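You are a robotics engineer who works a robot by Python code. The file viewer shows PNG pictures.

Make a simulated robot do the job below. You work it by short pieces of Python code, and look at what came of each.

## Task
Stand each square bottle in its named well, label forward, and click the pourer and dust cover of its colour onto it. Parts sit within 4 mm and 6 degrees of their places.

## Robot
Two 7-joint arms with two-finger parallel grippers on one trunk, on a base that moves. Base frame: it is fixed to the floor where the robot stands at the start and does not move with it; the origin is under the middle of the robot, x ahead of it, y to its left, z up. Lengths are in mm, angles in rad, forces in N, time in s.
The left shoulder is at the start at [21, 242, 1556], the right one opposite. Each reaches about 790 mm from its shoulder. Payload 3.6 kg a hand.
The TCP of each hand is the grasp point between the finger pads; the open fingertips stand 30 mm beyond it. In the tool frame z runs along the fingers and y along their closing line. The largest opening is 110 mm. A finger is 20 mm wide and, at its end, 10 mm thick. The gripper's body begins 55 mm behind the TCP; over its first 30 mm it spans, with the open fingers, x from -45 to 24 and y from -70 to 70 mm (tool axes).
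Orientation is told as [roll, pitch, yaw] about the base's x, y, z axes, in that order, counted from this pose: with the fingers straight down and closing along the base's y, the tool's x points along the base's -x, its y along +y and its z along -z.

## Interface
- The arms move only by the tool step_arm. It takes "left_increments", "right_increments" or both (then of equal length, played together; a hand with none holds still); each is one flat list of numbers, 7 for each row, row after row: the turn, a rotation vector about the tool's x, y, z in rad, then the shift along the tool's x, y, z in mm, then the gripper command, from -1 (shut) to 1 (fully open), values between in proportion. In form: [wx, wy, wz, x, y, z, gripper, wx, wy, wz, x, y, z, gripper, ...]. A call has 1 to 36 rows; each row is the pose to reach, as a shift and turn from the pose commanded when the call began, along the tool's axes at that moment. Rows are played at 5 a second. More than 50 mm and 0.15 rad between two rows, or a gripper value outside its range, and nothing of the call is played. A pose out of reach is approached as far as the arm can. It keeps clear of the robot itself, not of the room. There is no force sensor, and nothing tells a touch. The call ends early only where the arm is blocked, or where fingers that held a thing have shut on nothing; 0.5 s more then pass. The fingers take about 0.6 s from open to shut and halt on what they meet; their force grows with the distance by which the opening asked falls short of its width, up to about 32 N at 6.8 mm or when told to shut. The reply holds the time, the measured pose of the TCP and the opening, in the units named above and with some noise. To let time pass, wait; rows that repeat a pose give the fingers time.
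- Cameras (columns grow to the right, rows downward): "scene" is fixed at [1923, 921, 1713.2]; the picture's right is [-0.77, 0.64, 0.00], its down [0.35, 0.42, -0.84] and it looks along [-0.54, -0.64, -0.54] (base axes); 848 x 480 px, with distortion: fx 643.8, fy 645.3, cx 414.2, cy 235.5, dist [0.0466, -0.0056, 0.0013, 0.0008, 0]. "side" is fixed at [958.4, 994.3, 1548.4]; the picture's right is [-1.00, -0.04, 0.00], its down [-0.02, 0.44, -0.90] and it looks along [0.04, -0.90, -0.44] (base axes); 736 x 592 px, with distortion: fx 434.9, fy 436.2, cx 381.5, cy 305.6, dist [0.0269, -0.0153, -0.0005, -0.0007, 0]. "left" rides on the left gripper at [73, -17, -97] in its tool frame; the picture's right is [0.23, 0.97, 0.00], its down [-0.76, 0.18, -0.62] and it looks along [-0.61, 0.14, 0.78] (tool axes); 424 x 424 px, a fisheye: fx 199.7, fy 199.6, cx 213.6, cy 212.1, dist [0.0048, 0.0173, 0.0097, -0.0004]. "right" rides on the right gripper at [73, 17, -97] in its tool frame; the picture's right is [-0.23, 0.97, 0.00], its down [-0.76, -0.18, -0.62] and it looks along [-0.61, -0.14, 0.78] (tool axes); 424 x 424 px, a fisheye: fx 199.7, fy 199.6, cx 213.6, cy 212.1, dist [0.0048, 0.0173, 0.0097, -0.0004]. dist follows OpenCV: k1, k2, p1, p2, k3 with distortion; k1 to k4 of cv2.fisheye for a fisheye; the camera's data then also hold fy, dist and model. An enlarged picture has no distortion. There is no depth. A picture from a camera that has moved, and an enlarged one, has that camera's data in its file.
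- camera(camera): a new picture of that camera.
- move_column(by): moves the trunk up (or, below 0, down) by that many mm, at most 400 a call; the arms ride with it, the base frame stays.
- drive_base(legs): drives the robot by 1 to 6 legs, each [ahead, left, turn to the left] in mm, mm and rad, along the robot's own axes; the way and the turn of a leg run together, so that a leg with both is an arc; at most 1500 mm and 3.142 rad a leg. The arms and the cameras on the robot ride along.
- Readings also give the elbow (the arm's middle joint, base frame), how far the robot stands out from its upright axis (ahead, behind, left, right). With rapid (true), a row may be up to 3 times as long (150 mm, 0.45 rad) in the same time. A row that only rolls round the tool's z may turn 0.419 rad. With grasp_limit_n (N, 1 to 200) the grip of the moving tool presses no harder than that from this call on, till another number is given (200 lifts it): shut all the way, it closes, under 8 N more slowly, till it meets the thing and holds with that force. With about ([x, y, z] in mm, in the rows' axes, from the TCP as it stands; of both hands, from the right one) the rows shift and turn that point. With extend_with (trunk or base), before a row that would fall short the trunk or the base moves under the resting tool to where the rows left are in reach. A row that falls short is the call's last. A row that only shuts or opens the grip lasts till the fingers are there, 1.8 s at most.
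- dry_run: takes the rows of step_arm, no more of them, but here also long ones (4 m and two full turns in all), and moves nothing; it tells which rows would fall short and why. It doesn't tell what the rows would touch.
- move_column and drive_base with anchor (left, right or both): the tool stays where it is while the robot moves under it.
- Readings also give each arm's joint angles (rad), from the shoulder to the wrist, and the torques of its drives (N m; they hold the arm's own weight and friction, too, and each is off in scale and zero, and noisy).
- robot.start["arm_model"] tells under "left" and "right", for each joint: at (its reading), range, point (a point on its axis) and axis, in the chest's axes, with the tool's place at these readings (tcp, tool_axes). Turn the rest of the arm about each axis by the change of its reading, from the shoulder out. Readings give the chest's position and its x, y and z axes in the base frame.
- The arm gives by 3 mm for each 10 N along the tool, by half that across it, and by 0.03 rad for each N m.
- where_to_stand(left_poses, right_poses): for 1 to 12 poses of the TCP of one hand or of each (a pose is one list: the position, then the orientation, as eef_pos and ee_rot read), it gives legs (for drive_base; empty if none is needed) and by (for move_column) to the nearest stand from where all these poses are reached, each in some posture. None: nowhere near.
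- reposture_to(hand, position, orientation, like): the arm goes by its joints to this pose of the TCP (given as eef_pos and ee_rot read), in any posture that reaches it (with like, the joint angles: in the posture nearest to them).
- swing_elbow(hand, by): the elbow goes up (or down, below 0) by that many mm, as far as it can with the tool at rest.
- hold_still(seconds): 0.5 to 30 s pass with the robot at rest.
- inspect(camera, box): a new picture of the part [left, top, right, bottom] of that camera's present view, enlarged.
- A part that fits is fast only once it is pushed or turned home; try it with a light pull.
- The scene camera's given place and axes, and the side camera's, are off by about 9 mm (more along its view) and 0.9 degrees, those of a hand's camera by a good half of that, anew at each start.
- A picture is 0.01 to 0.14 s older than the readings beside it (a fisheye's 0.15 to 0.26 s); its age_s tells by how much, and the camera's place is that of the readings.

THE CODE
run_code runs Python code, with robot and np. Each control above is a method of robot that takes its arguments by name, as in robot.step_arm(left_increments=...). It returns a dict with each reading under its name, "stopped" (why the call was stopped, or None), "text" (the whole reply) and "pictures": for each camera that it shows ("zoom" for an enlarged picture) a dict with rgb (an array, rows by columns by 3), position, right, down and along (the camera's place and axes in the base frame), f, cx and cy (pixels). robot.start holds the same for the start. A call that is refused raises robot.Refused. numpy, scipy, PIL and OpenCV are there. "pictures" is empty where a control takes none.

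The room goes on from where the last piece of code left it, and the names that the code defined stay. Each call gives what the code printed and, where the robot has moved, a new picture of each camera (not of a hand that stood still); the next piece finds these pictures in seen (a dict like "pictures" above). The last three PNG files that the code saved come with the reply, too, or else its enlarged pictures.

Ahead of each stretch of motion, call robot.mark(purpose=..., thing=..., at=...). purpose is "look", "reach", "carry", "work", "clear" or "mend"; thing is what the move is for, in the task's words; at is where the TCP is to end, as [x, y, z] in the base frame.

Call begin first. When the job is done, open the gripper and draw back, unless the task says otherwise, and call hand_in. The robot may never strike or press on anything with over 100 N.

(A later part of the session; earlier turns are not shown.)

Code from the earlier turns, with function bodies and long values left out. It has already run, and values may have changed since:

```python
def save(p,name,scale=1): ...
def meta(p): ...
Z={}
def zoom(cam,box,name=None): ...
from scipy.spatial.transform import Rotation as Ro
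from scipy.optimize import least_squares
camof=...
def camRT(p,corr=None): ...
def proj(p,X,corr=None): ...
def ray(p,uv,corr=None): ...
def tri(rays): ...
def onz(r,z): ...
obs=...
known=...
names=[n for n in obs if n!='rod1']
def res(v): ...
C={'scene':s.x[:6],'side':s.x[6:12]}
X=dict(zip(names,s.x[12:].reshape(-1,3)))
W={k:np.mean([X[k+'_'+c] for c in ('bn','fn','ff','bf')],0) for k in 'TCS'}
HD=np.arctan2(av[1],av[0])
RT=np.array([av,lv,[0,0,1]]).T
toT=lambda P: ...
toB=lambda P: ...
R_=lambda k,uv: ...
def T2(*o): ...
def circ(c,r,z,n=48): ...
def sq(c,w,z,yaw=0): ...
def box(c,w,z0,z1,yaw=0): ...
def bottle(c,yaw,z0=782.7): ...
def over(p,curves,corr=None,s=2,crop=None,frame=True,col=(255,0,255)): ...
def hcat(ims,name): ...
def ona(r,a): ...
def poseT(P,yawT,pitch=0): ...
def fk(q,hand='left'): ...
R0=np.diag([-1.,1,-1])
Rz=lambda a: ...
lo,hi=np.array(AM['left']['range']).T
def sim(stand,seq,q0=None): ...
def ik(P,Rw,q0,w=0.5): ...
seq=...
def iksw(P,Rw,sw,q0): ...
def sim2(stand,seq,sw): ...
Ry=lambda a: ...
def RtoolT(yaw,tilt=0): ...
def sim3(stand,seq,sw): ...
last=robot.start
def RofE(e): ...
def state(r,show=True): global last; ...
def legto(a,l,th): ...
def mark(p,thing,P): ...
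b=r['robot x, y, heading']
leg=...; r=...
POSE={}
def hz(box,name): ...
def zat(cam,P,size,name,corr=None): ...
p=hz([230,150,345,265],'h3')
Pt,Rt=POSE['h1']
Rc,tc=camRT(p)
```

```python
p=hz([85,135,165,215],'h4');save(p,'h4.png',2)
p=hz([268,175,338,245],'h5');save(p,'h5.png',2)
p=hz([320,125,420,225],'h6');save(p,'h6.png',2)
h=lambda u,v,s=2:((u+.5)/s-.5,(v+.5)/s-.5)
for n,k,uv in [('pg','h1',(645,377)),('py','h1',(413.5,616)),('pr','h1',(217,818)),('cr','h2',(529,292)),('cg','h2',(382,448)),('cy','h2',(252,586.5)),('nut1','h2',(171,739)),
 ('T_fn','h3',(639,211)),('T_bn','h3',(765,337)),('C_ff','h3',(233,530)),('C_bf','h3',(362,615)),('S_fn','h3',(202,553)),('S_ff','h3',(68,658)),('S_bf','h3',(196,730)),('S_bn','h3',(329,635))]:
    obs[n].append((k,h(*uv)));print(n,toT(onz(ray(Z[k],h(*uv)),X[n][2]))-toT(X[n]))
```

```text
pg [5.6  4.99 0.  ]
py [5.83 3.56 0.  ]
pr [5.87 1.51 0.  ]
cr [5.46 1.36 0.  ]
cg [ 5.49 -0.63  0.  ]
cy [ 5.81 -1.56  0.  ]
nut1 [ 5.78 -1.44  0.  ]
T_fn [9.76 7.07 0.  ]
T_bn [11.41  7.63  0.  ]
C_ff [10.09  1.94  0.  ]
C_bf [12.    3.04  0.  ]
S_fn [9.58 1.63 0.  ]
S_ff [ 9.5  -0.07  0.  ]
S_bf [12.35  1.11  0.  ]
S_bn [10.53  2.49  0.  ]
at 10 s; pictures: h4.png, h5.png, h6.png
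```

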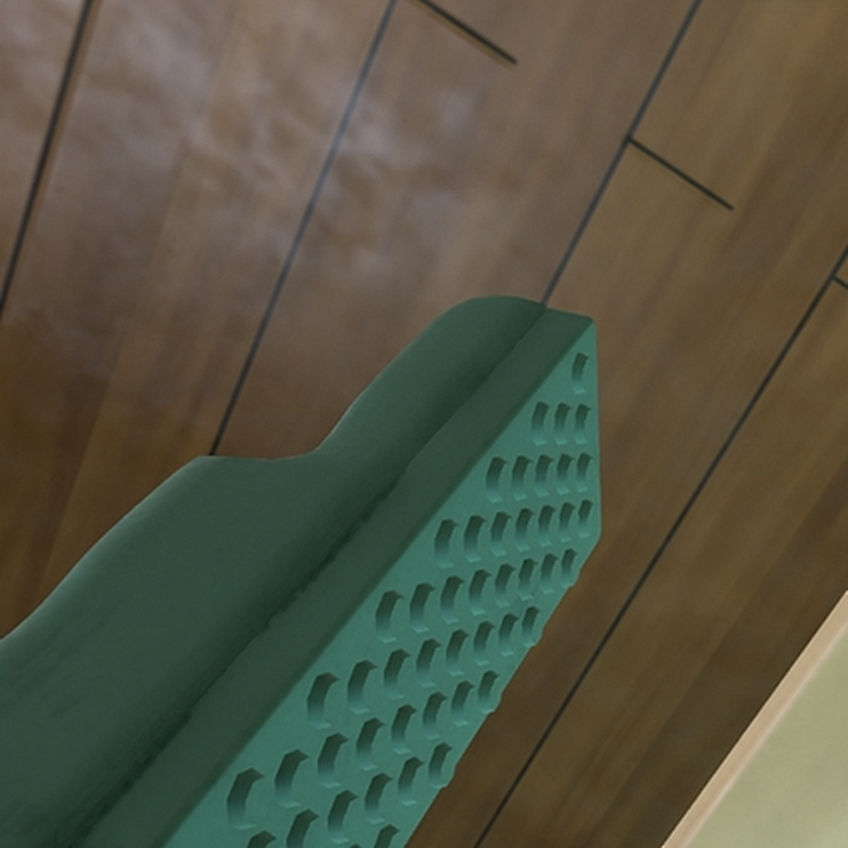

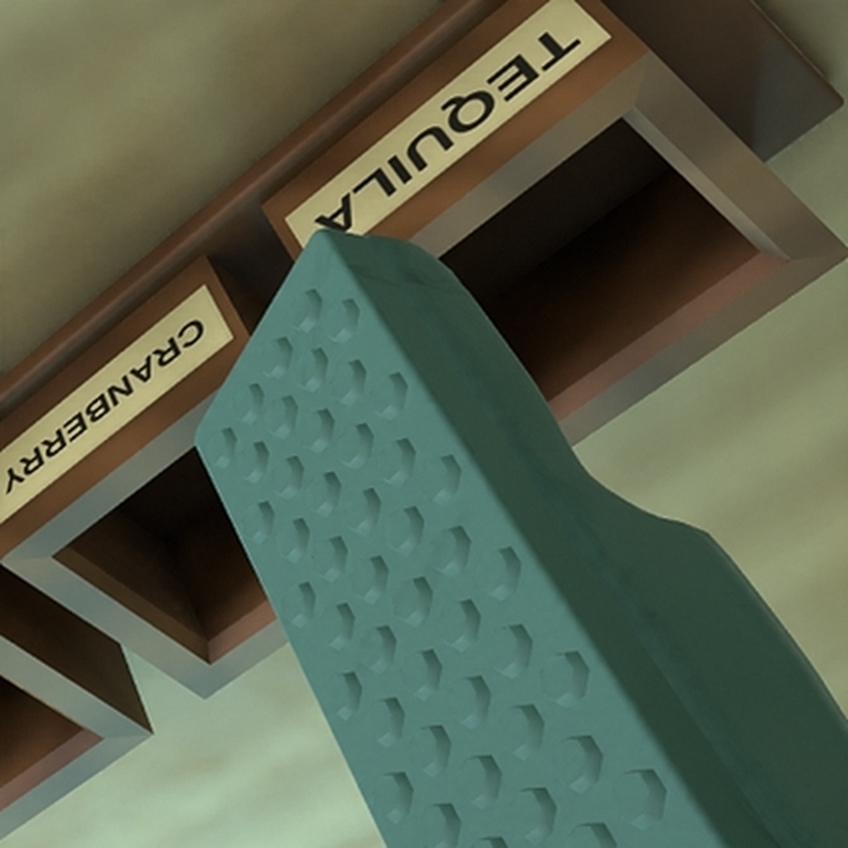

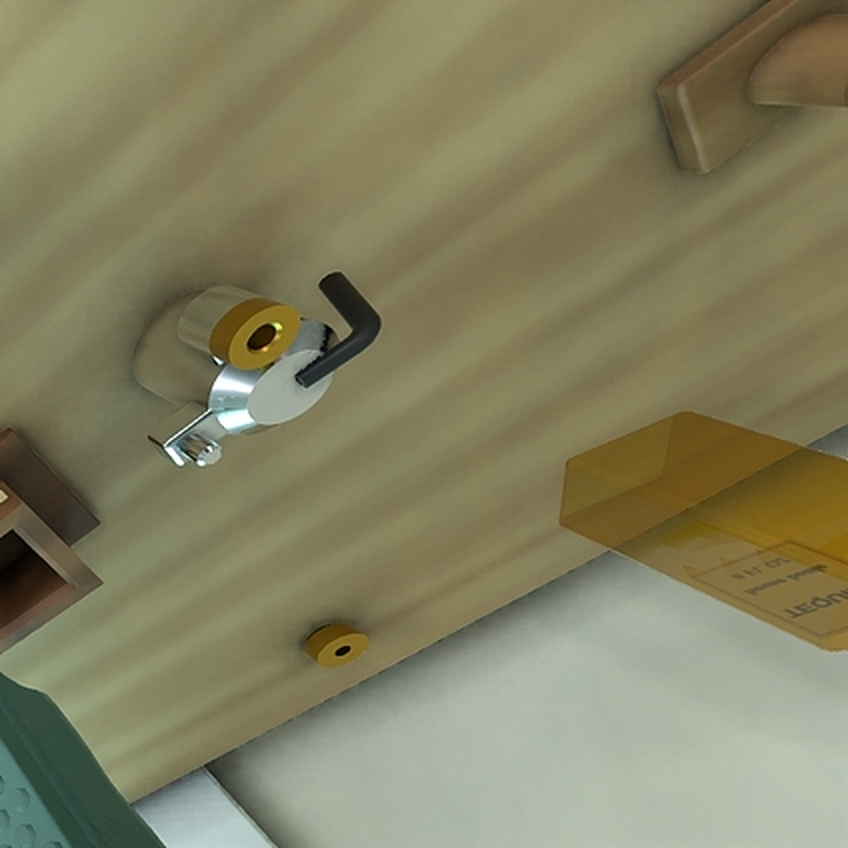

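```python
obs['nut3'].append(('h6',h(262,336)));obs['nut2'].append(('h6',h(342.5,651)))
toolpts=[('h4',h(595,318),[9.7,-55,29.7]),('h4',h(602,538),[-9.7,-55,29.7]),('h5',h(320,229),[9.7,55,29.7]),('h5',h(193,432),[-9.7,55,29.7])]
C['left']=np.zeros(6)
def ba(show=True):
    global C,X,VC
    views=sorted({tuple(POSE[k][0]) for n in names for k,uv in obs[n] if camof[k]=='left'});nv=len(views)
    def un(v): return {'scene':v[:6],'side':v[6:12],'left':v[12:18]},v[18:18+6*nv].reshape(-1,6),dict(zip(names,v[18+6*nv:].reshape(-1,3)))
    def res(v):
        C,V,X=un(v);r=[]
        for n in names:
            for k,uv in obs[n]:
                c=C[camof[k]]
                if camof[k]=='left': c=c+V[views.index(tuple(POSE[k][0]))]
                r+=list((proj(Z[k],X[n],c)-uv)/0.8)
        for k,uv,P in known: r+=list((proj(Z[k],np.array(P),C[camof[k]])-uv)/2.5)
        for k,uv,P in toolpts: r+=list((proj(Z[k],POSE[k][0]+POSE[k][1]@np.array(P),C['left'])-uv)/3)
        for n,c in C.items(): r+=list(np.r_[c[:3]/0.01,c[3:]/np.array([6,6,10])]*(1.8 if n=='left' else 1))
        for c in V: r+=list(c[:3]/0.0015)+list(c[3:]/0.5)
        zs=np.array([X[n][2] for n in names if n[1]=='_']);r+=list((zs-zs.mean())/0.3)
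        for g in (['pg','py','pr'],['cr','cg','cy'],['bR','bG','bY'],['nut1','nut2']):
            zs=np.array([X[n][2] for n in g]);r+=list((zs-zs.mean())/0.5)
        return np.array(r)
    s=least_squares(res,np.r_[C['scene'],C['side'],C['left'],np.zeros(6*nv),np.array([X[n] for n in names]).ravel()],x_scale='jac',max_nfev=6)
    C,VC,X=un(s.x)
    print('cost',s.cost,'n',len(s.fun),'max',abs(s.fun).max());[print(n,np.degrees(c[:3]),c[3:]) for n,c in C.items()]
    for c in VC: print(' view',np.degrees(c[:3]),c[3:])
    for k in 'TCS': W[k]=np.mean([X[k+'_'+c] for c in ('bn','fn','ff','bf')],0);print(k,toT(W[k]))
    for n in names:
        if n[1]!='_': print(n,toT(X[n]))
ba()
for k,uv,P in toolpts: print(proj(Z[k],POSE[k][0]+POSE[k][1]@np.array(P),C['left'])-uv)
for k,uv,P in known: print(k,proj(Z[k],np.array(P),C[camof[k]])-uv)
```

```text
cost 20.48688156924199 n 199 max 2.587319750441661
scene [-0.08 -0.07 -0.24] [-11.38  -3.66  -8.15]
side [ 0.16  0.11 -0.69] [ 3.4   3.75 -2.55]
left [-0.23 -0.16  0.26] [-2.49 -3.18 14.37]
 view [-0.01 -0.02  0.02] [-0.21 -0.02 -0.22]
T [  4.83  92.02 829.74]
C [  4.56  -2.99 829.76]
S [  4.49 -98.13 829.69]
pg [-185.74  122.92  867.98]
py [-185.94   67.84  868.02]
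pr [-186.07   12.79  867.95]
cr [-186.12  -37.05  841.06]
cg [-186.17  -84.99  840.99]
cy [-186.36 -132.95  840.92]
bR [186.98 784.61 959.82]
bG [155.22 654.63 959.87]
bY [249.37 343.64 960.19]
nut1 [-154.33 -225.21  796.22]
nut2 [249.84 197.71 796.11]
nut3 [-45.02 231.07 854.7 ]
[ 1.84 -0.13]
[1.26 0.16]
[-1.05 -2.48]
[-1.05  2.38]
k [ 1.52 -0.16]
k [ 0.83 -0.41]
k [ 1.3  -0.92]
l [ 1.24 -0.68]
l [ 1.05 -0.03]
l [-0.33 -0.16]
l [-0.99 -0.22]
at 10 s; pictures: none, as the robot has not moved
```

```python
from scipy.interpolate import PchipInterpolator,CubicSpline
GRIP=1.0
gw=lambda w:w/55-1
def plan(wps,g=None,vmax=44,wmax=0.135,acc=14,spline=False,P0=None,gspan=(0,1),minrows=1):
    P,R=state(last,False)
    e=np.degrees(Ro.from_matrix(R@R0).as_euler('xyz'))
    w=[np.r_[P,e[2],-e[1],e[0]]]+[np.r_[x,np.zeros(6-len(x))] for x in wps];w=np.array(w,float)
    w[0,3]+=360*np.round((w[1,3]-w[0,3])/360)
    def ds(a):
        d=np.diff(a,axis=0);return np.maximum(np.linalg.norm(d[:,:3],axis=1),np.radians(np.linalg.norm(d[:,3:],axis=1))*vmax/wmax)+1e-6
    s=np.r_[0,np.cumsum(ds(w))];f=PchipInterpolator(s,w)
    D=f(np.linspace(0,s[-1],600));sd=np.r_[0,np.cumsum(ds(D))];L=sd[-1]
    n=minrows
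    while True:
        i=np.arange(n);v=np.minimum(vmax,acc*np.minimum(i+.7,n-i-.4))
        if v.sum()>=L: break
        n+=1
    si=np.cumsum(v)/v.sum()*L;rows=[];pts=[]
    g=GRIP if g is None else g
    for j,x in enumerate(si):
        c=np.array([np.interp(x,sd,D[:,k]) for k in range(6)]);pts.append(c)
        Rw=Ro.from_euler('xyz',np.radians([c[5],-c[4],c[3]])).as_matrix()@R0
        gg=g if (j+1)/n>gspan[0] else GRIP
        rows.append(list(Ro.from_matrix(R.T@Rw).as_rotvec())+list(R.T@(c[:3]-P))+[gg])
    return np.array(rows),np.array(pts)
def dry(wps,**k):
    rows,pts=plan(wps,**k);print(len(rows),'rows');print(robot.dry_run(left_increments=[float(x) for x in rows.ravel()])['text']);return pts
def go(wps,extra={},**k):
    global GRIP
    rows,pts=plan(wps,**k)
    r=robot.step_arm(left_increments=[float(x) for x in rows.ravel()],**extra);GRIP=rows[-1,6];state(r)
    if r['stopped']: print(r['text'])
    return r
def grip(g,n=1,**k):
    global GRIP
    r=robot.step_arm(left_increments=[0,0,0,0,0,0,g]*n,**k);GRIP=g;state(r);return r
r=robot.move_column(by=-165);state(r)
pts=dry([[-40,30,960,-20],[170,150,1000,30],[249.4,343.6,1008,74.5]],g=gw(80));print(pts)
```

```text
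t 12.2 stop None | P [-284.63   74.32  927.7 ] rpy [ -0.     0.06 -65.38] w 110.1 
  q [ 0.14  0.   -0.8   1.71  0.89 -2.25  1.62] tau [ 7.72 -4.86  0.07  5.97 -0.03  0.19  0.1 ] elbow [-178.  341. 1083.] 
  base [-413.63  331.56] -65.38 chest z 1390.7
22 rows
every row is in reach
[[-276.08   70.7   928.67  -63.94   -0.05   -0.  ]
 [-255.05   62.57  931.08  -60.37   -0.05   -0.  ]
 [-220.99   51.62  935.11  -54.48   -0.04   -0.  ]
 [-180.54   41.9   940.13  -47.29   -0.03   -0.  ]
 [-140.46   35.45  945.36  -39.92   -0.01   -0.  ]
 [-101.9    31.81  950.69  -32.55   -0.01   -0.  ]
 [ -64.96   30.25  956.12  -25.18   -0.     -0.  ]
 [ -29.6    30.38  961.7   -17.81    0.      0.  ]
 [   5.99   36.88  968.1   -10.44    0.      0.  ]
 [  41.51   50.15  975.12   -3.08    0.      0.  ]
 [  75.85   68.58  982.23    4.29    0.      0.  ]
 [ 107.85   90.54  988.88   11.66    0.      0.  ]
 [ 136.39  114.42  994.54   19.03    0.      0.  ]
 [ 160.33  138.58  998.69   26.4     0.      0.  ]
 [ 179.27  162.22 1001.08   33.77    0.      0.  ]
 [ 196.64  188.78 1003.07   41.14    0.      0.  ]
 [ 212.56  218.56 1004.83   48.51    0.      0.  ]
 [ 226.51  251.18 1006.28   55.88    0.      0.  ]
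 [ 237.95  286.23 1007.34   63.25    0.      0.  ]
 [ 245.15  316.8  1007.86   69.34    0.      0.  ]
 [ 248.42  336.21 1007.99   73.09    0.      0.  ]
 [ 249.4   343.6  1008.     74.5     0.      0.  ]]
at 12 s; pictures: scene, right, left, side
```

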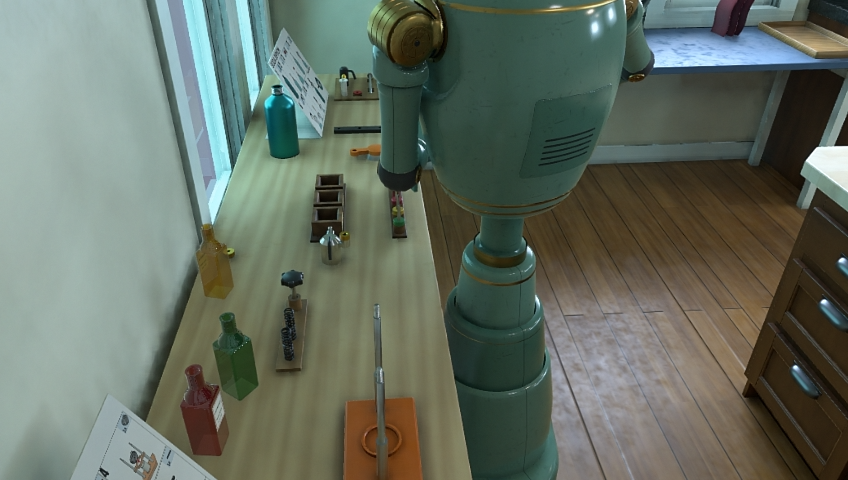

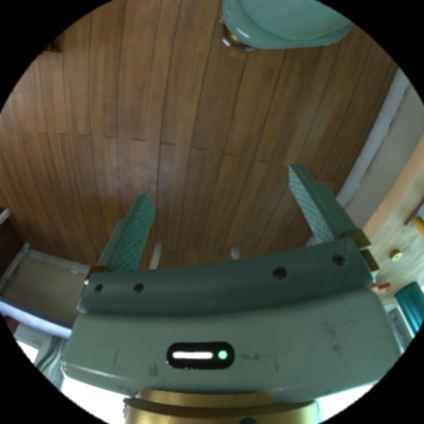

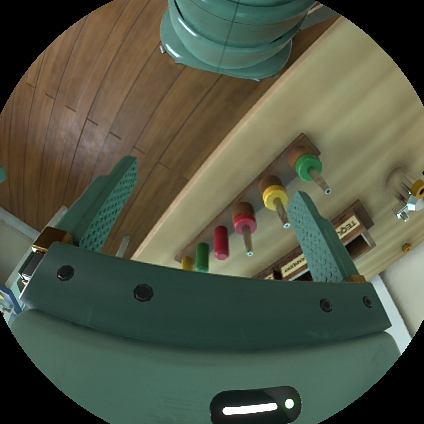

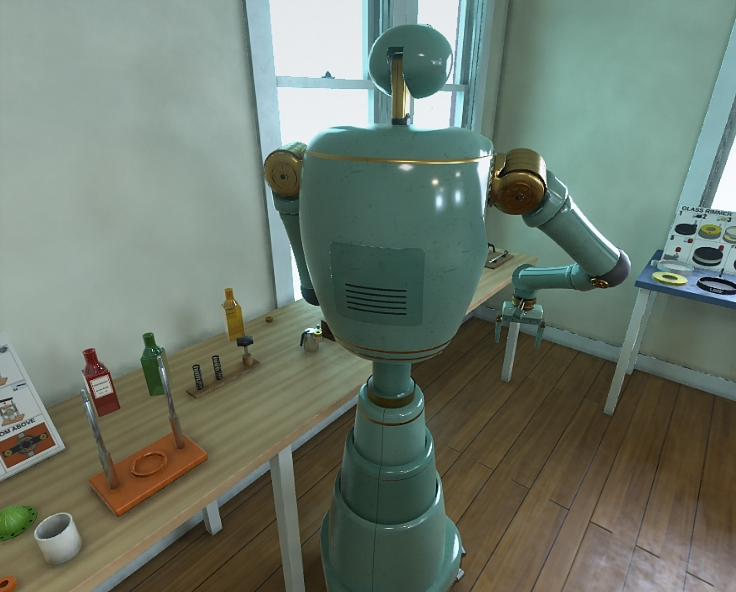

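```python
p=hz([225,145,345,265],'h7');save(p,'h7.png',2)
go([[-40,50,960,-20],[160,160,1000,30],[249.4,343.6,1005,74.5]],g=gw(80))
p=zat('left',[249.4,343.6,925],130,'h8');save(p,'h8.png',2)
p=zat('scene',[249.4,343.6,970],200,'s1');save(p,'s1.png')
```

```text
t 16.9 stop None | P [ 250.14  346.06 1004.2 ] rpy [ 0.    0.17 74.3 ] w 79.6 
  q [ 0.12  0.47  0.83  1.5   1.22 -2.46  2.58] tau [ 5.83 12.74  0.92  5.7  -0.04  0.12  0.11] elbow [ -18.  427. 1128.] 
  base [-413.63  331.56] -65.38 chest z 1390.5
at 17 s; pictures: scene, left, side, h7.png, h8.png, s1.png
```

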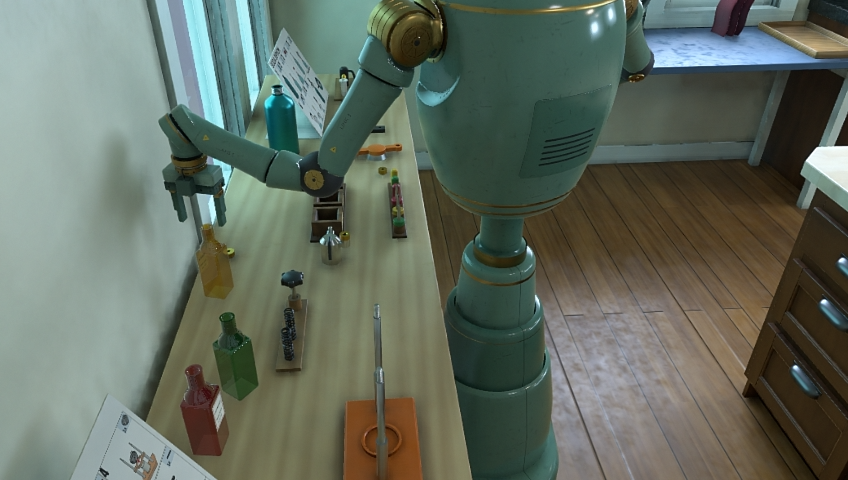

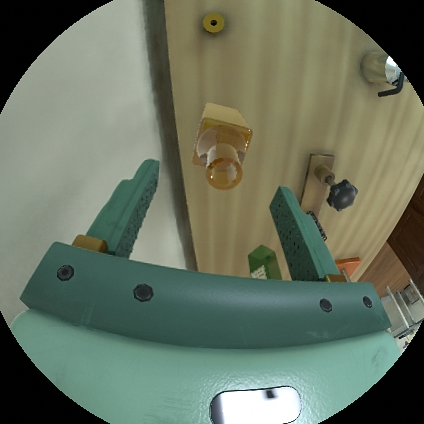

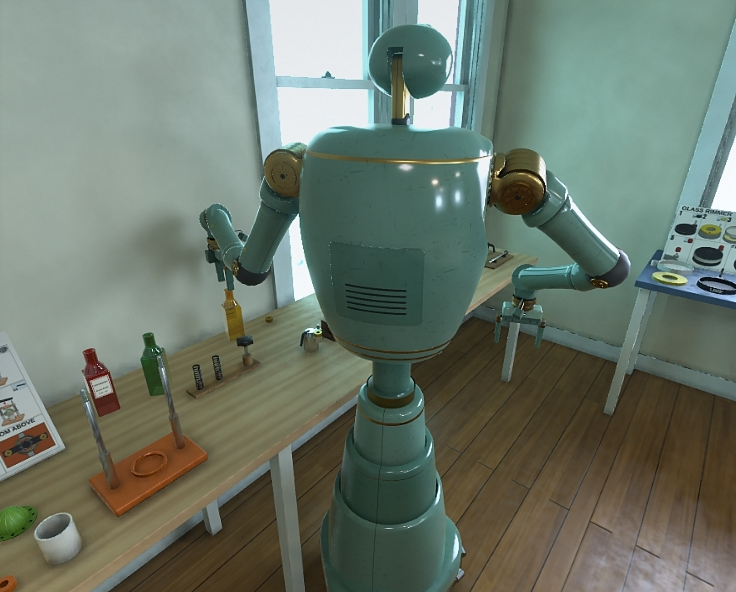

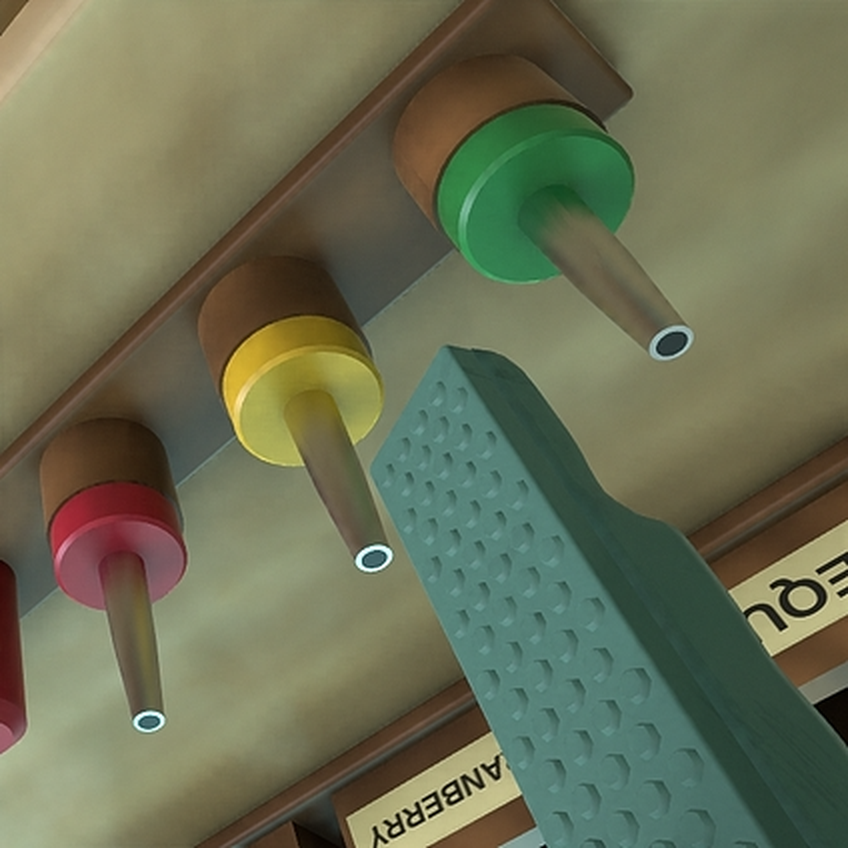

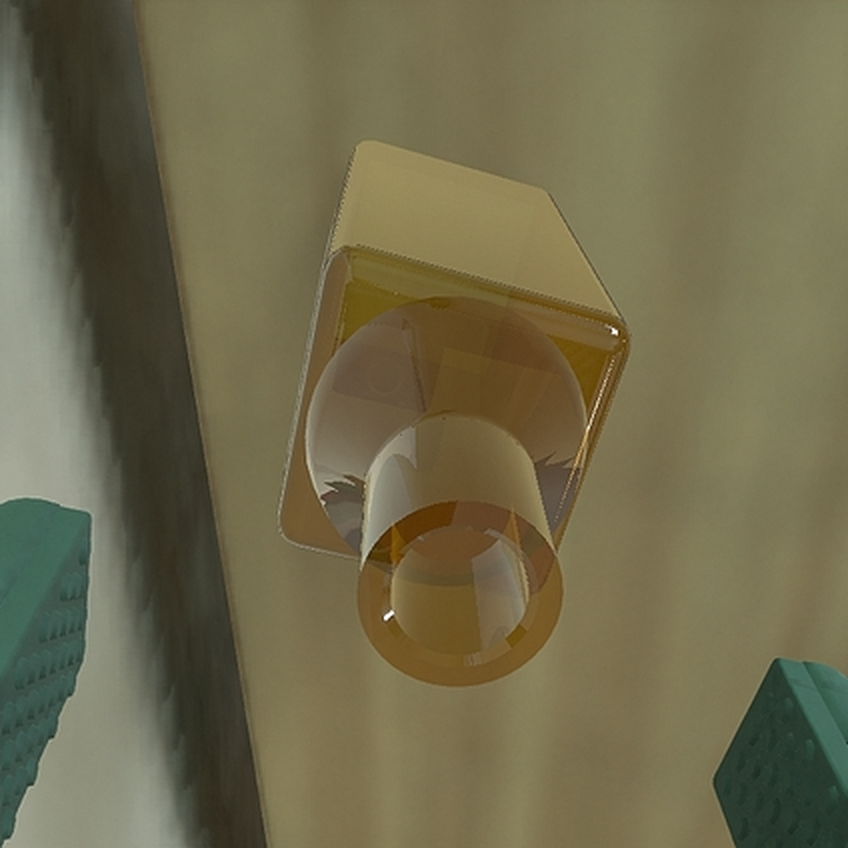

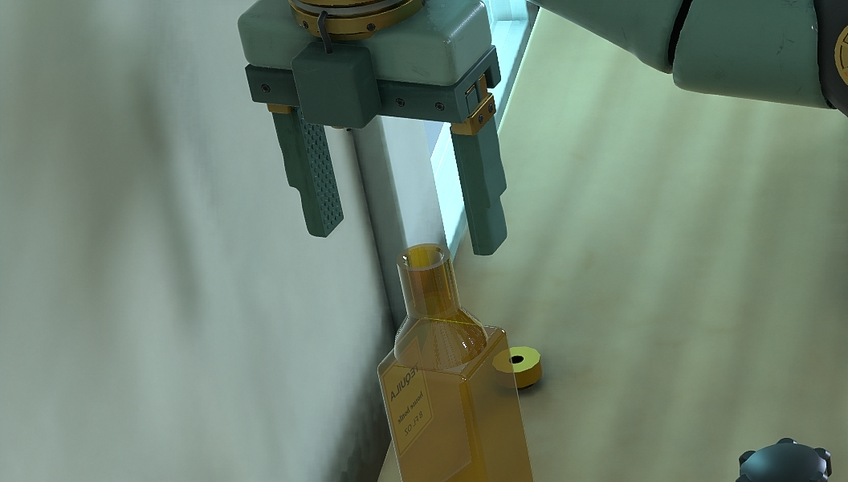

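```python
for n,k,uv in [('pg','h7',(671,342.5)),('py','h7',(374,558)),('pr','h7',(148.5,720.5)),('bY','h8',(460.5,594.5))]: obs[n].append((k,h(*uv)))
toolpts+=[('h8',h(91,512),[9.7,-39.8,29.7]),('h8',h(88,648),[-9.7,-39.8,29.7]),('h8',h(777,657),[9.7,39.8,29.7]),('h8',h(712,779),[-9.7,39.8,29.7])]
tp=lambda P:np.array(last['left_eef_pos'])+RofE(last['left_ee_rot'])@np.array(P)
known+=[('s1',(326,237.5),tp([-9.7,-39.8,29.7])),('s1',(344,218),tp([9.7,-39.8,29.7])),('s1',(472,254),tp([-9.7,39.8,29.7]))]
ba()
def rsq(c,w,z,yaw,r=3):
    pts=[]
    for k in range(4):
        for t in np.linspace(0,np.pi/2,5): pts.append(Rz(k*np.pi/2)@[w/2-r+r*np.cos(t),w/2-r+r*np.sin(t),0])
    return np.array(pts+pts[:1])@Rz(yaw).T+[c[0],c[1],z]
def bottle(c,yaw,w=50):
    zt=c[2];yaw=np.radians(yaw)
    return [rsq(c,w,zt-58,yaw),rsq(c,w,zt-176,yaw),circ(c,13.5,zt),circ(c,10,zt),circ(c,13.5,zt-31)]
over(Z['h8'],bottle(toT(X['bY']),-15.5),C['left'],3,(100,50,350,370)).save('o1.png')
p=zat('left',toT(X['nut2']),70,'h9');save(p,'h9.png',2);print(proj(p,X['nut2'],C['left'])*2)
```

```text
cost 35.14239712952084 n 233 max 2.6639570802728563
scene [-0.02 -0.12 -0.3 ] [-8.41 -2.13 -0.86]
side [ 0.15  0.1  -0.75] [ 5.26  4.24 -0.57]
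left [-0.15 -0.11  0.12] [-2.83 -2.81 14.15]
 view [-0.02  0.07  0.  ] [ 0.56  0.14 -0.54]
 view [ 0.03 -0.1   0.  ] [-0.88 -0.31 -0.17]
 view [ 0.03  0.   -0.  ] [ 0.05 -0.34 -0.07]
T [  2.27  92.33 829.79]
C [  2.12  -2.48 829.82]
S [  2.17 -97.44 829.76]
pg [-187.5   122.54  867.71]
py [-187.64   67.65  867.82]
pr [-187.71   12.7   867.72]
cr [-187.73  -37.13  840.94]
cg [-187.72  -85.02  840.87]
cy [-187.85 -132.92  840.8 ]
bR [182.37 783.82 959.75]
bG [151.04 654.2  959.76]
bY [245.11 344.5  960.15]
nut1 [-155.92 -224.83  796.31]
nut2 [246.07 198.21 796.25]
nut3 [-47.52 230.99 854.65]
[426.66 317.16]
at 17 s; pictures: o1.png, h9.png
```

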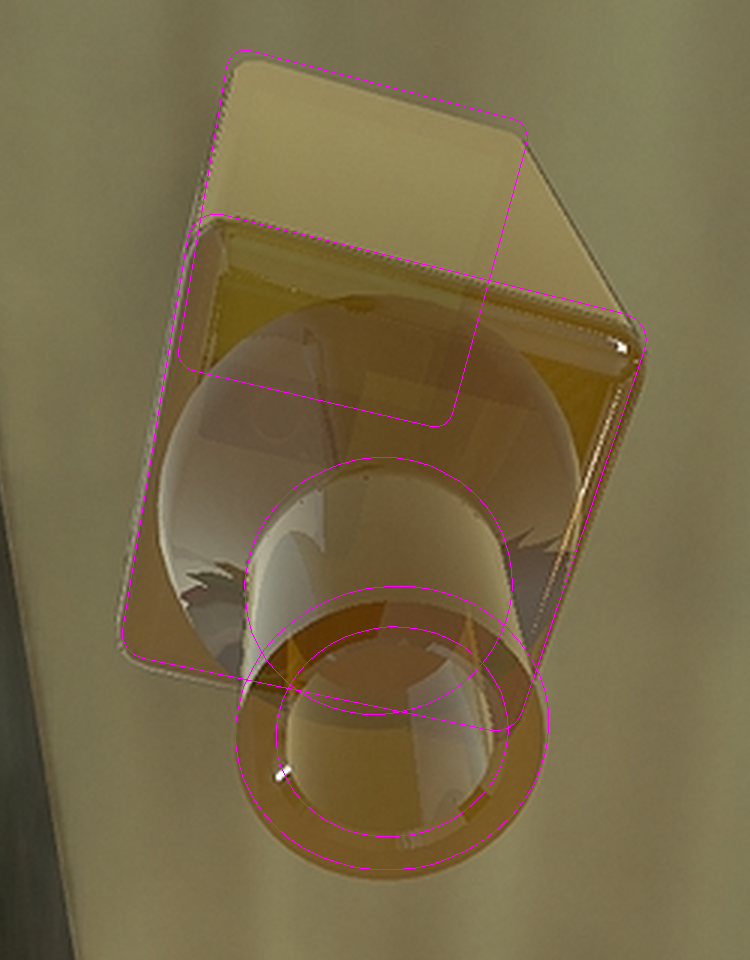

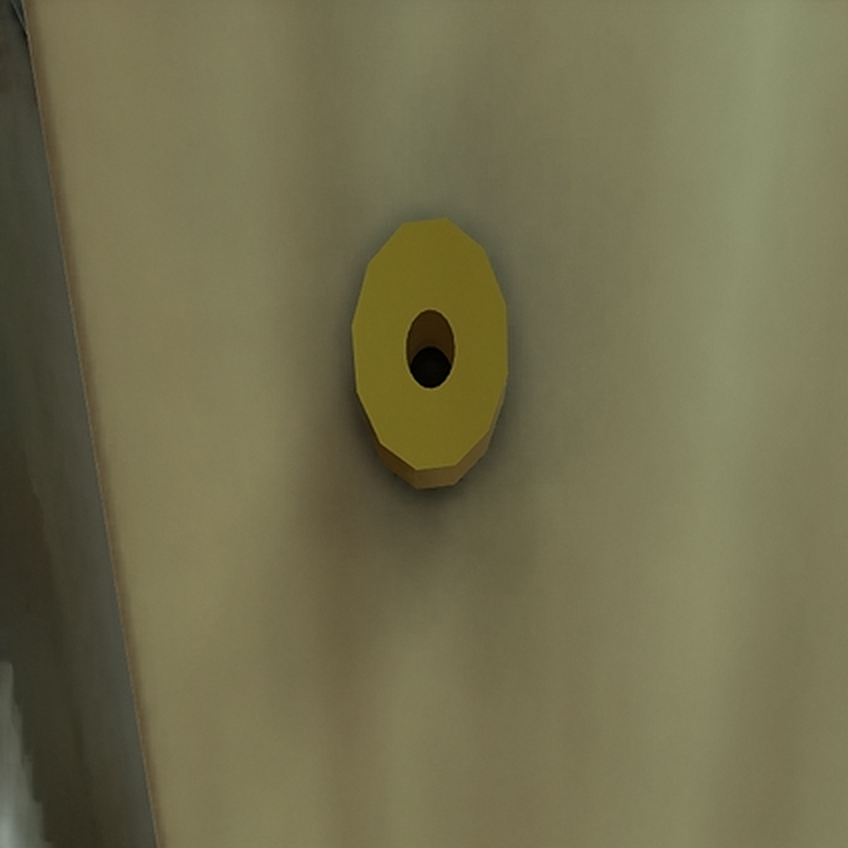

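```python
for k in POSE:
    Pt,Rt=POSE[k];Rc,tc=camRT(Z[k]);print(k,Rt.T@(tc-Pt),np.degrees(Ro.from_matrix(Rt.T@Rc).as_rotvec()),tc)
for i in range(4):
    r=robot.camera(camera='left');p=r['pictures']['left'];Rc,tc=camRT(p);print(Rt.T@(tc-Pt),np.degrees(Ro.from_matrix(Rt.T@Rc).as_rotvec()),tc)
print(r['text']);print(seen['left']['position'])
print([x for x in dir(robot) if not x.startswith('_')])
```

```text
h1 [ 72.78 -17.66 -97.03] [-32.49 -25.86  73.63] [ 922.1 -131.5 1189.7]
h2 [ 72.78 -17.66 -97.03] [-32.49 -25.86  73.63] [ 922.1 -131.5 1189.7]
h3 [ 72.78 -17.66 -97.03] [-32.49 -25.86  73.63] [ 922.1 -131.5 1189.7]
h4 [ 72.78 -17.66 -97.03] [-32.49 -25.86  73.63] [ 922.1 -131.5 1189.7]
h5 [ 72.78 -17.66 -97.03] [-32.49 -25.86  73.63] [ 922.1 -131.5 1189.7]
h6 [ 72.78 -17.66 -97.03] [-32.49 -25.86  73.63] [ 922.1 -131.5 1189.7]
h7 [ 73.19 -17.64 -96.43] [-32.53 -25.8   73.67] [ 920.7 -131.9 1024.2]
h8 [ 73.32 -16.89 -96.88] [-32.56 -25.87  73.84] [1471.9 -353.2 1101.3]
h9 [ 73.32 -16.89 -96.88] [-32.56 -25.87  73.84] [1471.9 -353.2 1101.3]
[ 73.32 -16.89 -96.88] [-32.56 -25.87  73.84] [1471.9 -353.2 1101.3]
[ 73.32 -16.89 -96.88] [-32.56 -25.87  73.84] [1471.9 -353.2 1101.3]
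[ 73.32 -16.89 -96.88] [-32.56 -25.87  73.84] [1471.9 -353.2 1101.3]
[ 73.32 -16.89 -96.88] [-32.56 -25.87  73.84] [1471.9 -353.2 1101.3]
taken
[1471.9 -353.2 1101.3]
['Refused', 'start']
at 17 s; pictures: none, as the robot has not moved
```

```python
obs['nut2'].append(('h9',h(430.5,349)))
ba()
for k,uv,P in toolpts: print(k,proj(Z[k],POSE[k][0]+POSE[k][1]@np.array(P),C['left'])-uv)
for k,uv,P in known: print(k,proj(Z[k],np.array(P),C[camof[k]])-uv)
print(toT(onz(R_('h8',h(460.5,594.5)),960)))
```

```text
cost 38.46100352224998 n 235 max 2.637652539176903
scene [-0.05 -0.06 -0.35] [-9.76 -2.79 -1.06]
side [ 0.09  0.07 -0.77] [ 5.82  3.1  -0.65]
left [ 0.08 -0.07  0.1 ] [-2.94 -2.25 13.94]
 view [-0.01  0.08 -0.01] [ 0.57 -0.04 -0.55]
 view [-0.02 -0.1  -0.01] [-0.92 -0.23 -0.06]
 view [0.09 0.   0.01] [ 0.01 -0.23 -0.46]
T [  1.97  93.01 829.51]
C [  1.78  -1.71 829.51]
S [  1.78 -96.52 829.45]
pg [-187.67  123.01  867.56]
py [-187.82   68.08  867.6 ]
pr [-187.91   13.16  867.47]
cr [-187.97  -36.56  840.71]
cg [-187.97  -84.37  840.64]
cy [-188.12 -132.17  840.58]
bR [182.5  784.11 959.5 ]
bG [151.14 654.45 959.47]
bY [245.12 344.67 959.59]
nut1 [-156.33 -223.67  796.15]
nut2 [245.47 199.44 796.07]
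nut3 [-47.79 231.62 854.53]
h4 [ 5.64 -1.96]
h4 [ 4.15 -1.74]
h5 [-1.04 -2.42]
h5 [-0.95  2.32]
h8 [1.59 1.64]
h8 [-1.24  7.91]
h8 [-5.55 -0.62]
h8 [-4.64  1.13]
k [ 1.68 -0.99]
k [ 1.31 -0.99]
k [ 2.94 -1.13]
l [ 1.37 -1.17]
l [ 1.03 -0.26]
l [-0.23  0.33]
l [-0.98  0.79]
s1 [ 1.5  -1.84]
s1 [ 1.73 -1.75]
s1 [ 0.05 -1.63]
[245.18 345.03 960.  ]
at 17 s; pictures: none, as the robot has not moved
```

```python
mark('reach','tequila bottle',[245.1,344.7,913.5])
go([[245.1,344.7,913.5,74.5]])
P,R=state(last,False)
if np.linalg.norm(P-[245.1,344.7,913.5])<2.5: grip(-1)
p=zat('left',[245,344.7,925],190,'h10');save(p,'h10.png',2)
p=zat('scene',[245,344.7,890],220,'s2');save(p,'s2.png')
```

```text
t 18.4 stop None | P [246.78 345.28 912.9 ] rpy [-0.06 -0.06 74.65] w 79.6 
  q [ 0.05  0.47  0.71  1.27  0.97 -1.96  2.32] tau [ 5.35 12.42  1.89  5.84  0.07  0.18  0.1 ] elbow [ -26.  441. 1120.] 
  base [-413.63  331.56] -65.38 chest z 1390.5
t 19.3 stop None | P [246.84 345.19 913.3 ] rpy [-0.29 -0.06 74.71] w 51.8 
  q [ 0.06  0.47  0.71  1.27  0.97 -1.96  2.32] tau [ 5.7  12.    1.5   5.82  0.09  0.13  0.2 ] elbow [ -26.  441. 1120.] 
  base [-413.63  331.56] -65.38 chest z 1390.5
at 19 s; pictures: scene, left, side, h10.png, s2.png
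```

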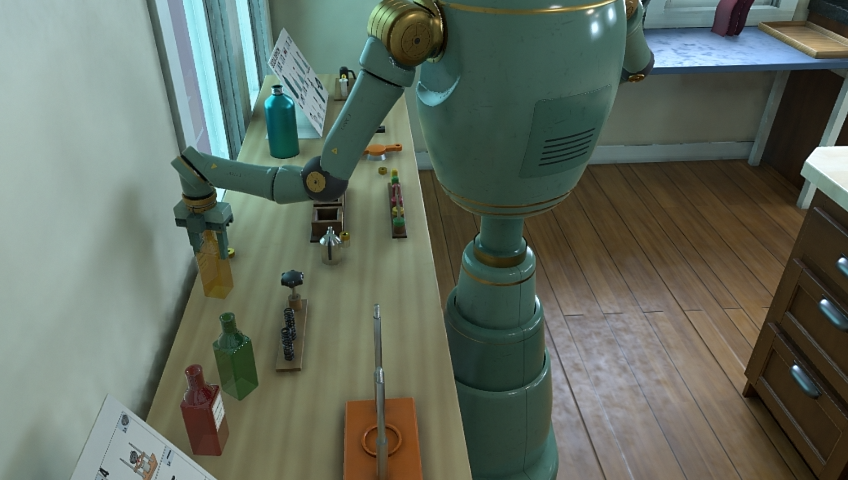

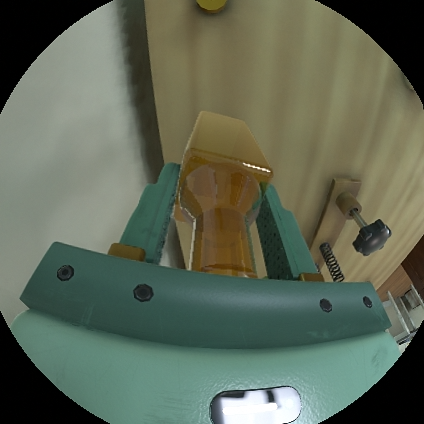

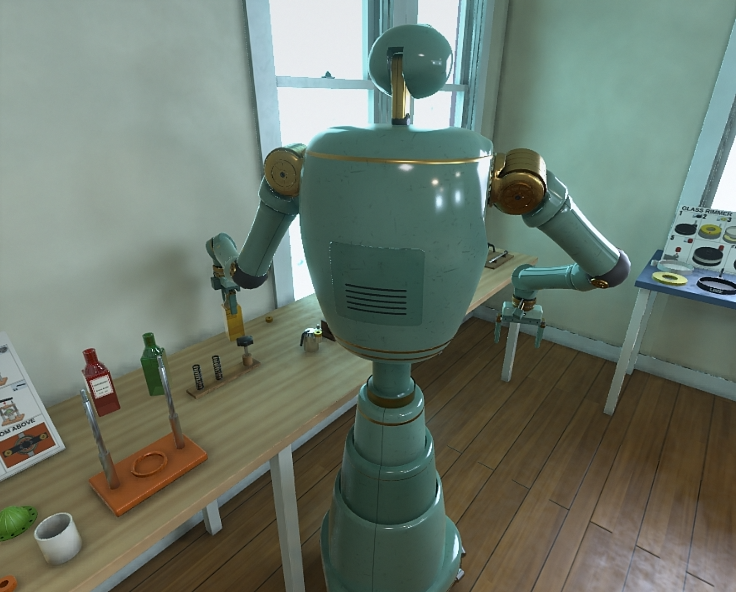

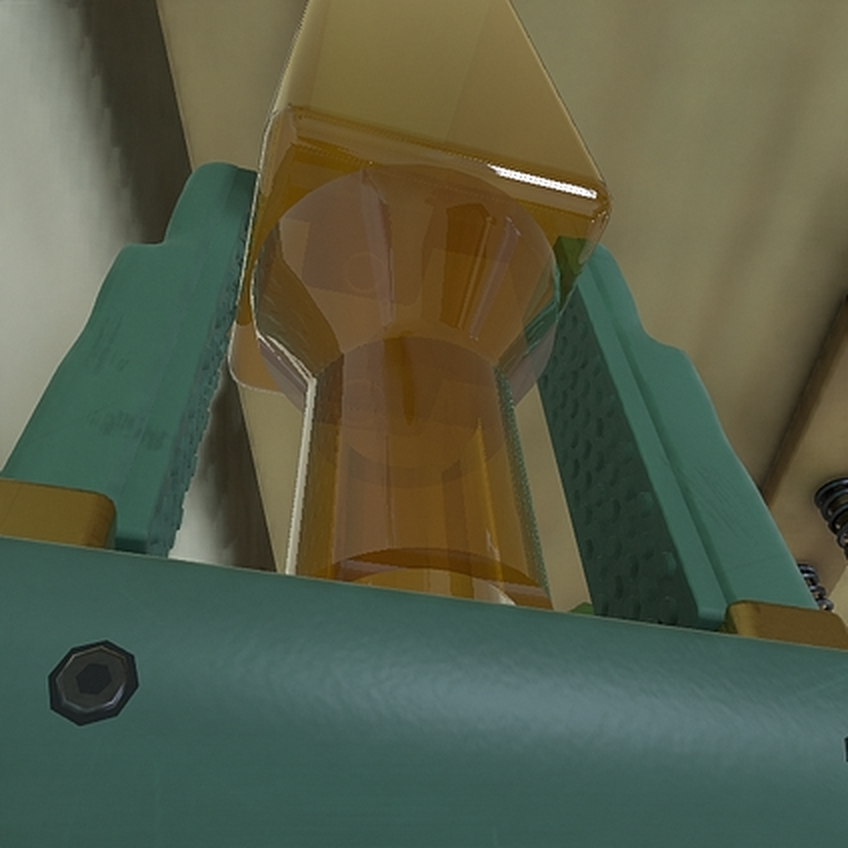

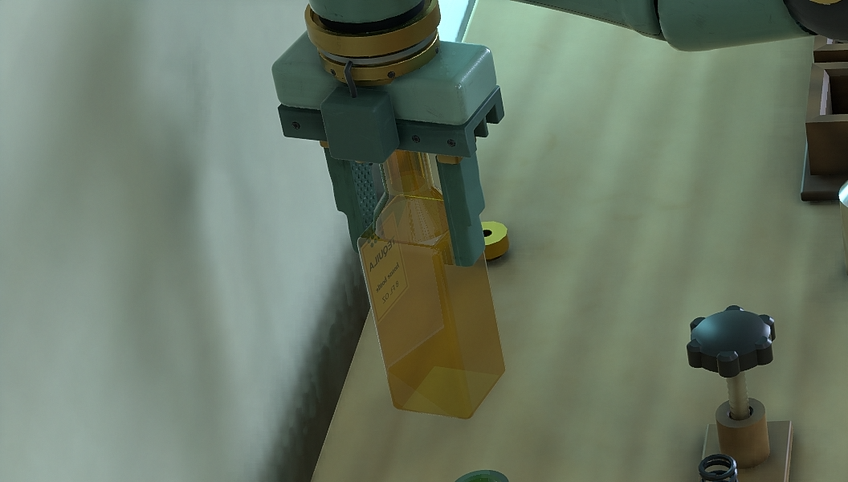

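```python
mark('carry','tequila bottle',[2,93,920])
wp=[[244,342,955,70],[190,230,992,0],[70,108,990,-65],[2,93,972,-90]]
dry(wp)
go(wp,wmax=0.12)
p=zat('left',[2,93,850],140,'h11');save(p,'h11.png',2)
p=zat('scene',[2,93,880],160,'s3');save(p,'s3.png')
```

```text
25 rows
every row is in reach
t 25.4 stop None | P [  0.65  90.12 974.  ] rpy [ -0.52   0.06 -89.85] w 51.8 
  q [ 0.22  0.37 -0.22  1.76  1.31 -2.37  0.75] tau [11.43  3.29  2.5   6.53  0.02 -0.02  0.16] elbow [ -53.  374. 1106.] 
  base [-413.63  331.56] -65.38 chest z 1390.2
at 25 s; pictures: scene, left, side, h11.png, s3.png
```

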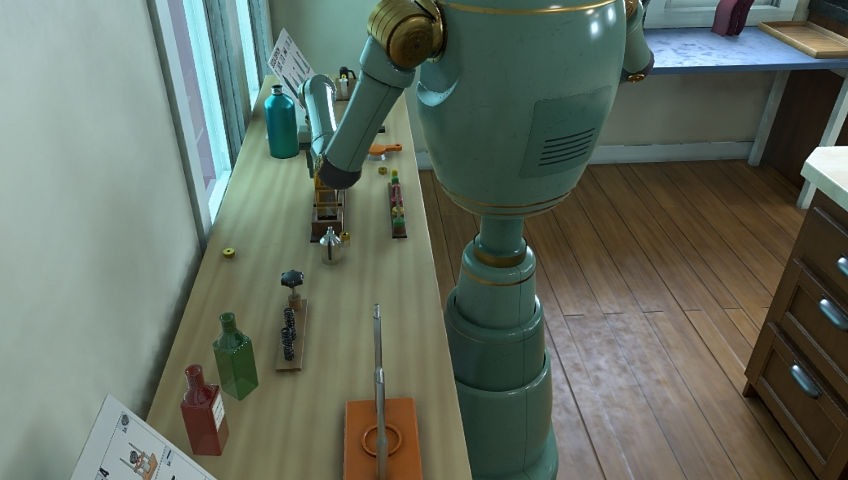

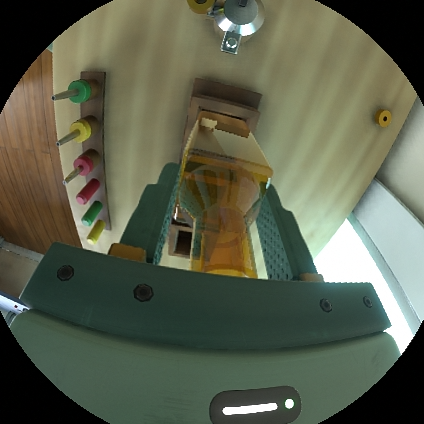

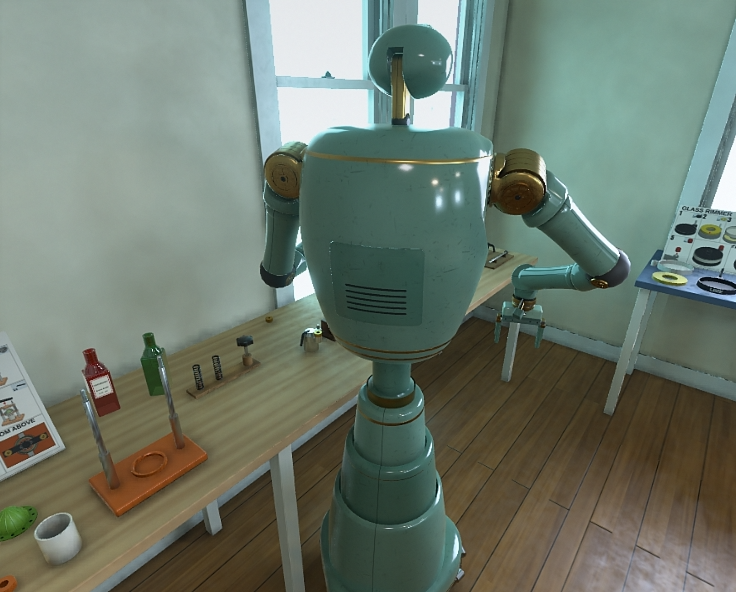

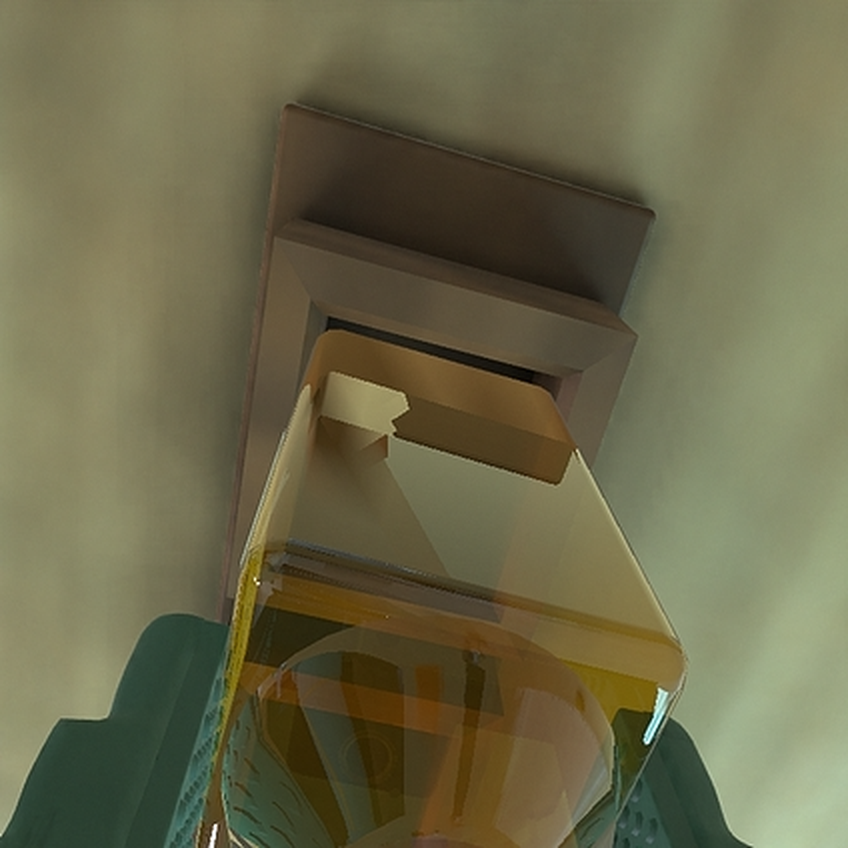

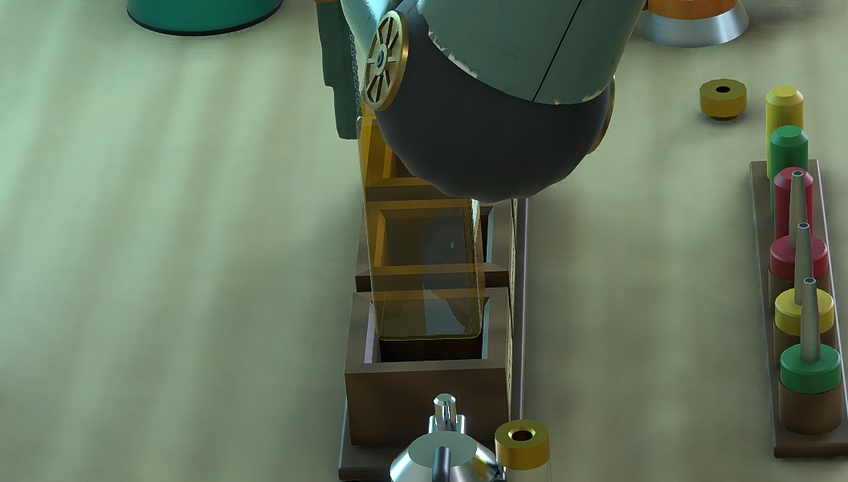

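```python
obs['T_fn'].append(('h11',h(273,236)));obs['T_bn'].append(('h11',h(638,336)))
print(toT(onz(R_('h11',h(273,236)),829.5))-toT(X['T_fn']),toT(onz(R_('h11',h(638,336)),829.5))-toT(X['T_bn']))
def held(curves,off=(0,0,0)):
    P,R=state(last,False)
    return [((c*[1,1,-1])+off)@R.T+P for c in curves]
def hb(top=46.3): return [rsq([0,0],52,top-59,0),rsq([0,0],52,top-177,0),rsq([0,0],46,top-180,0,.1),circ([0,0],13.5,top)]
def well(k):
    c=toT(W[k]);return [sq(c,78.5,c[2]),sq(c,60.5,c[2]),sq(c,54.5,c[2]-5)]
over(Z['h11'],held(hb())+well('T'),C['left'],3.5,(100,90,360,380)).save('o1.png')
over(Z['s3'],held(hb())+well('T'),C['scene'],4,(320,180,550,400)).save('o2.png')
p=zat('left',[-188,68,867],130,'h12');save(p,'h12.png',2)
for n in ['pg','py','pr']: print(proj(p,X[n],C['left'])*2+.5)
```

```text
[ 0.53 -1.71 -0.11] [ 0.39 -1.73  0.07]
[384.81 517.58]
[444.02 674.17]
[485.06 781.62]
at 25 s; pictures: o1.png, o2.png, h12.png
```

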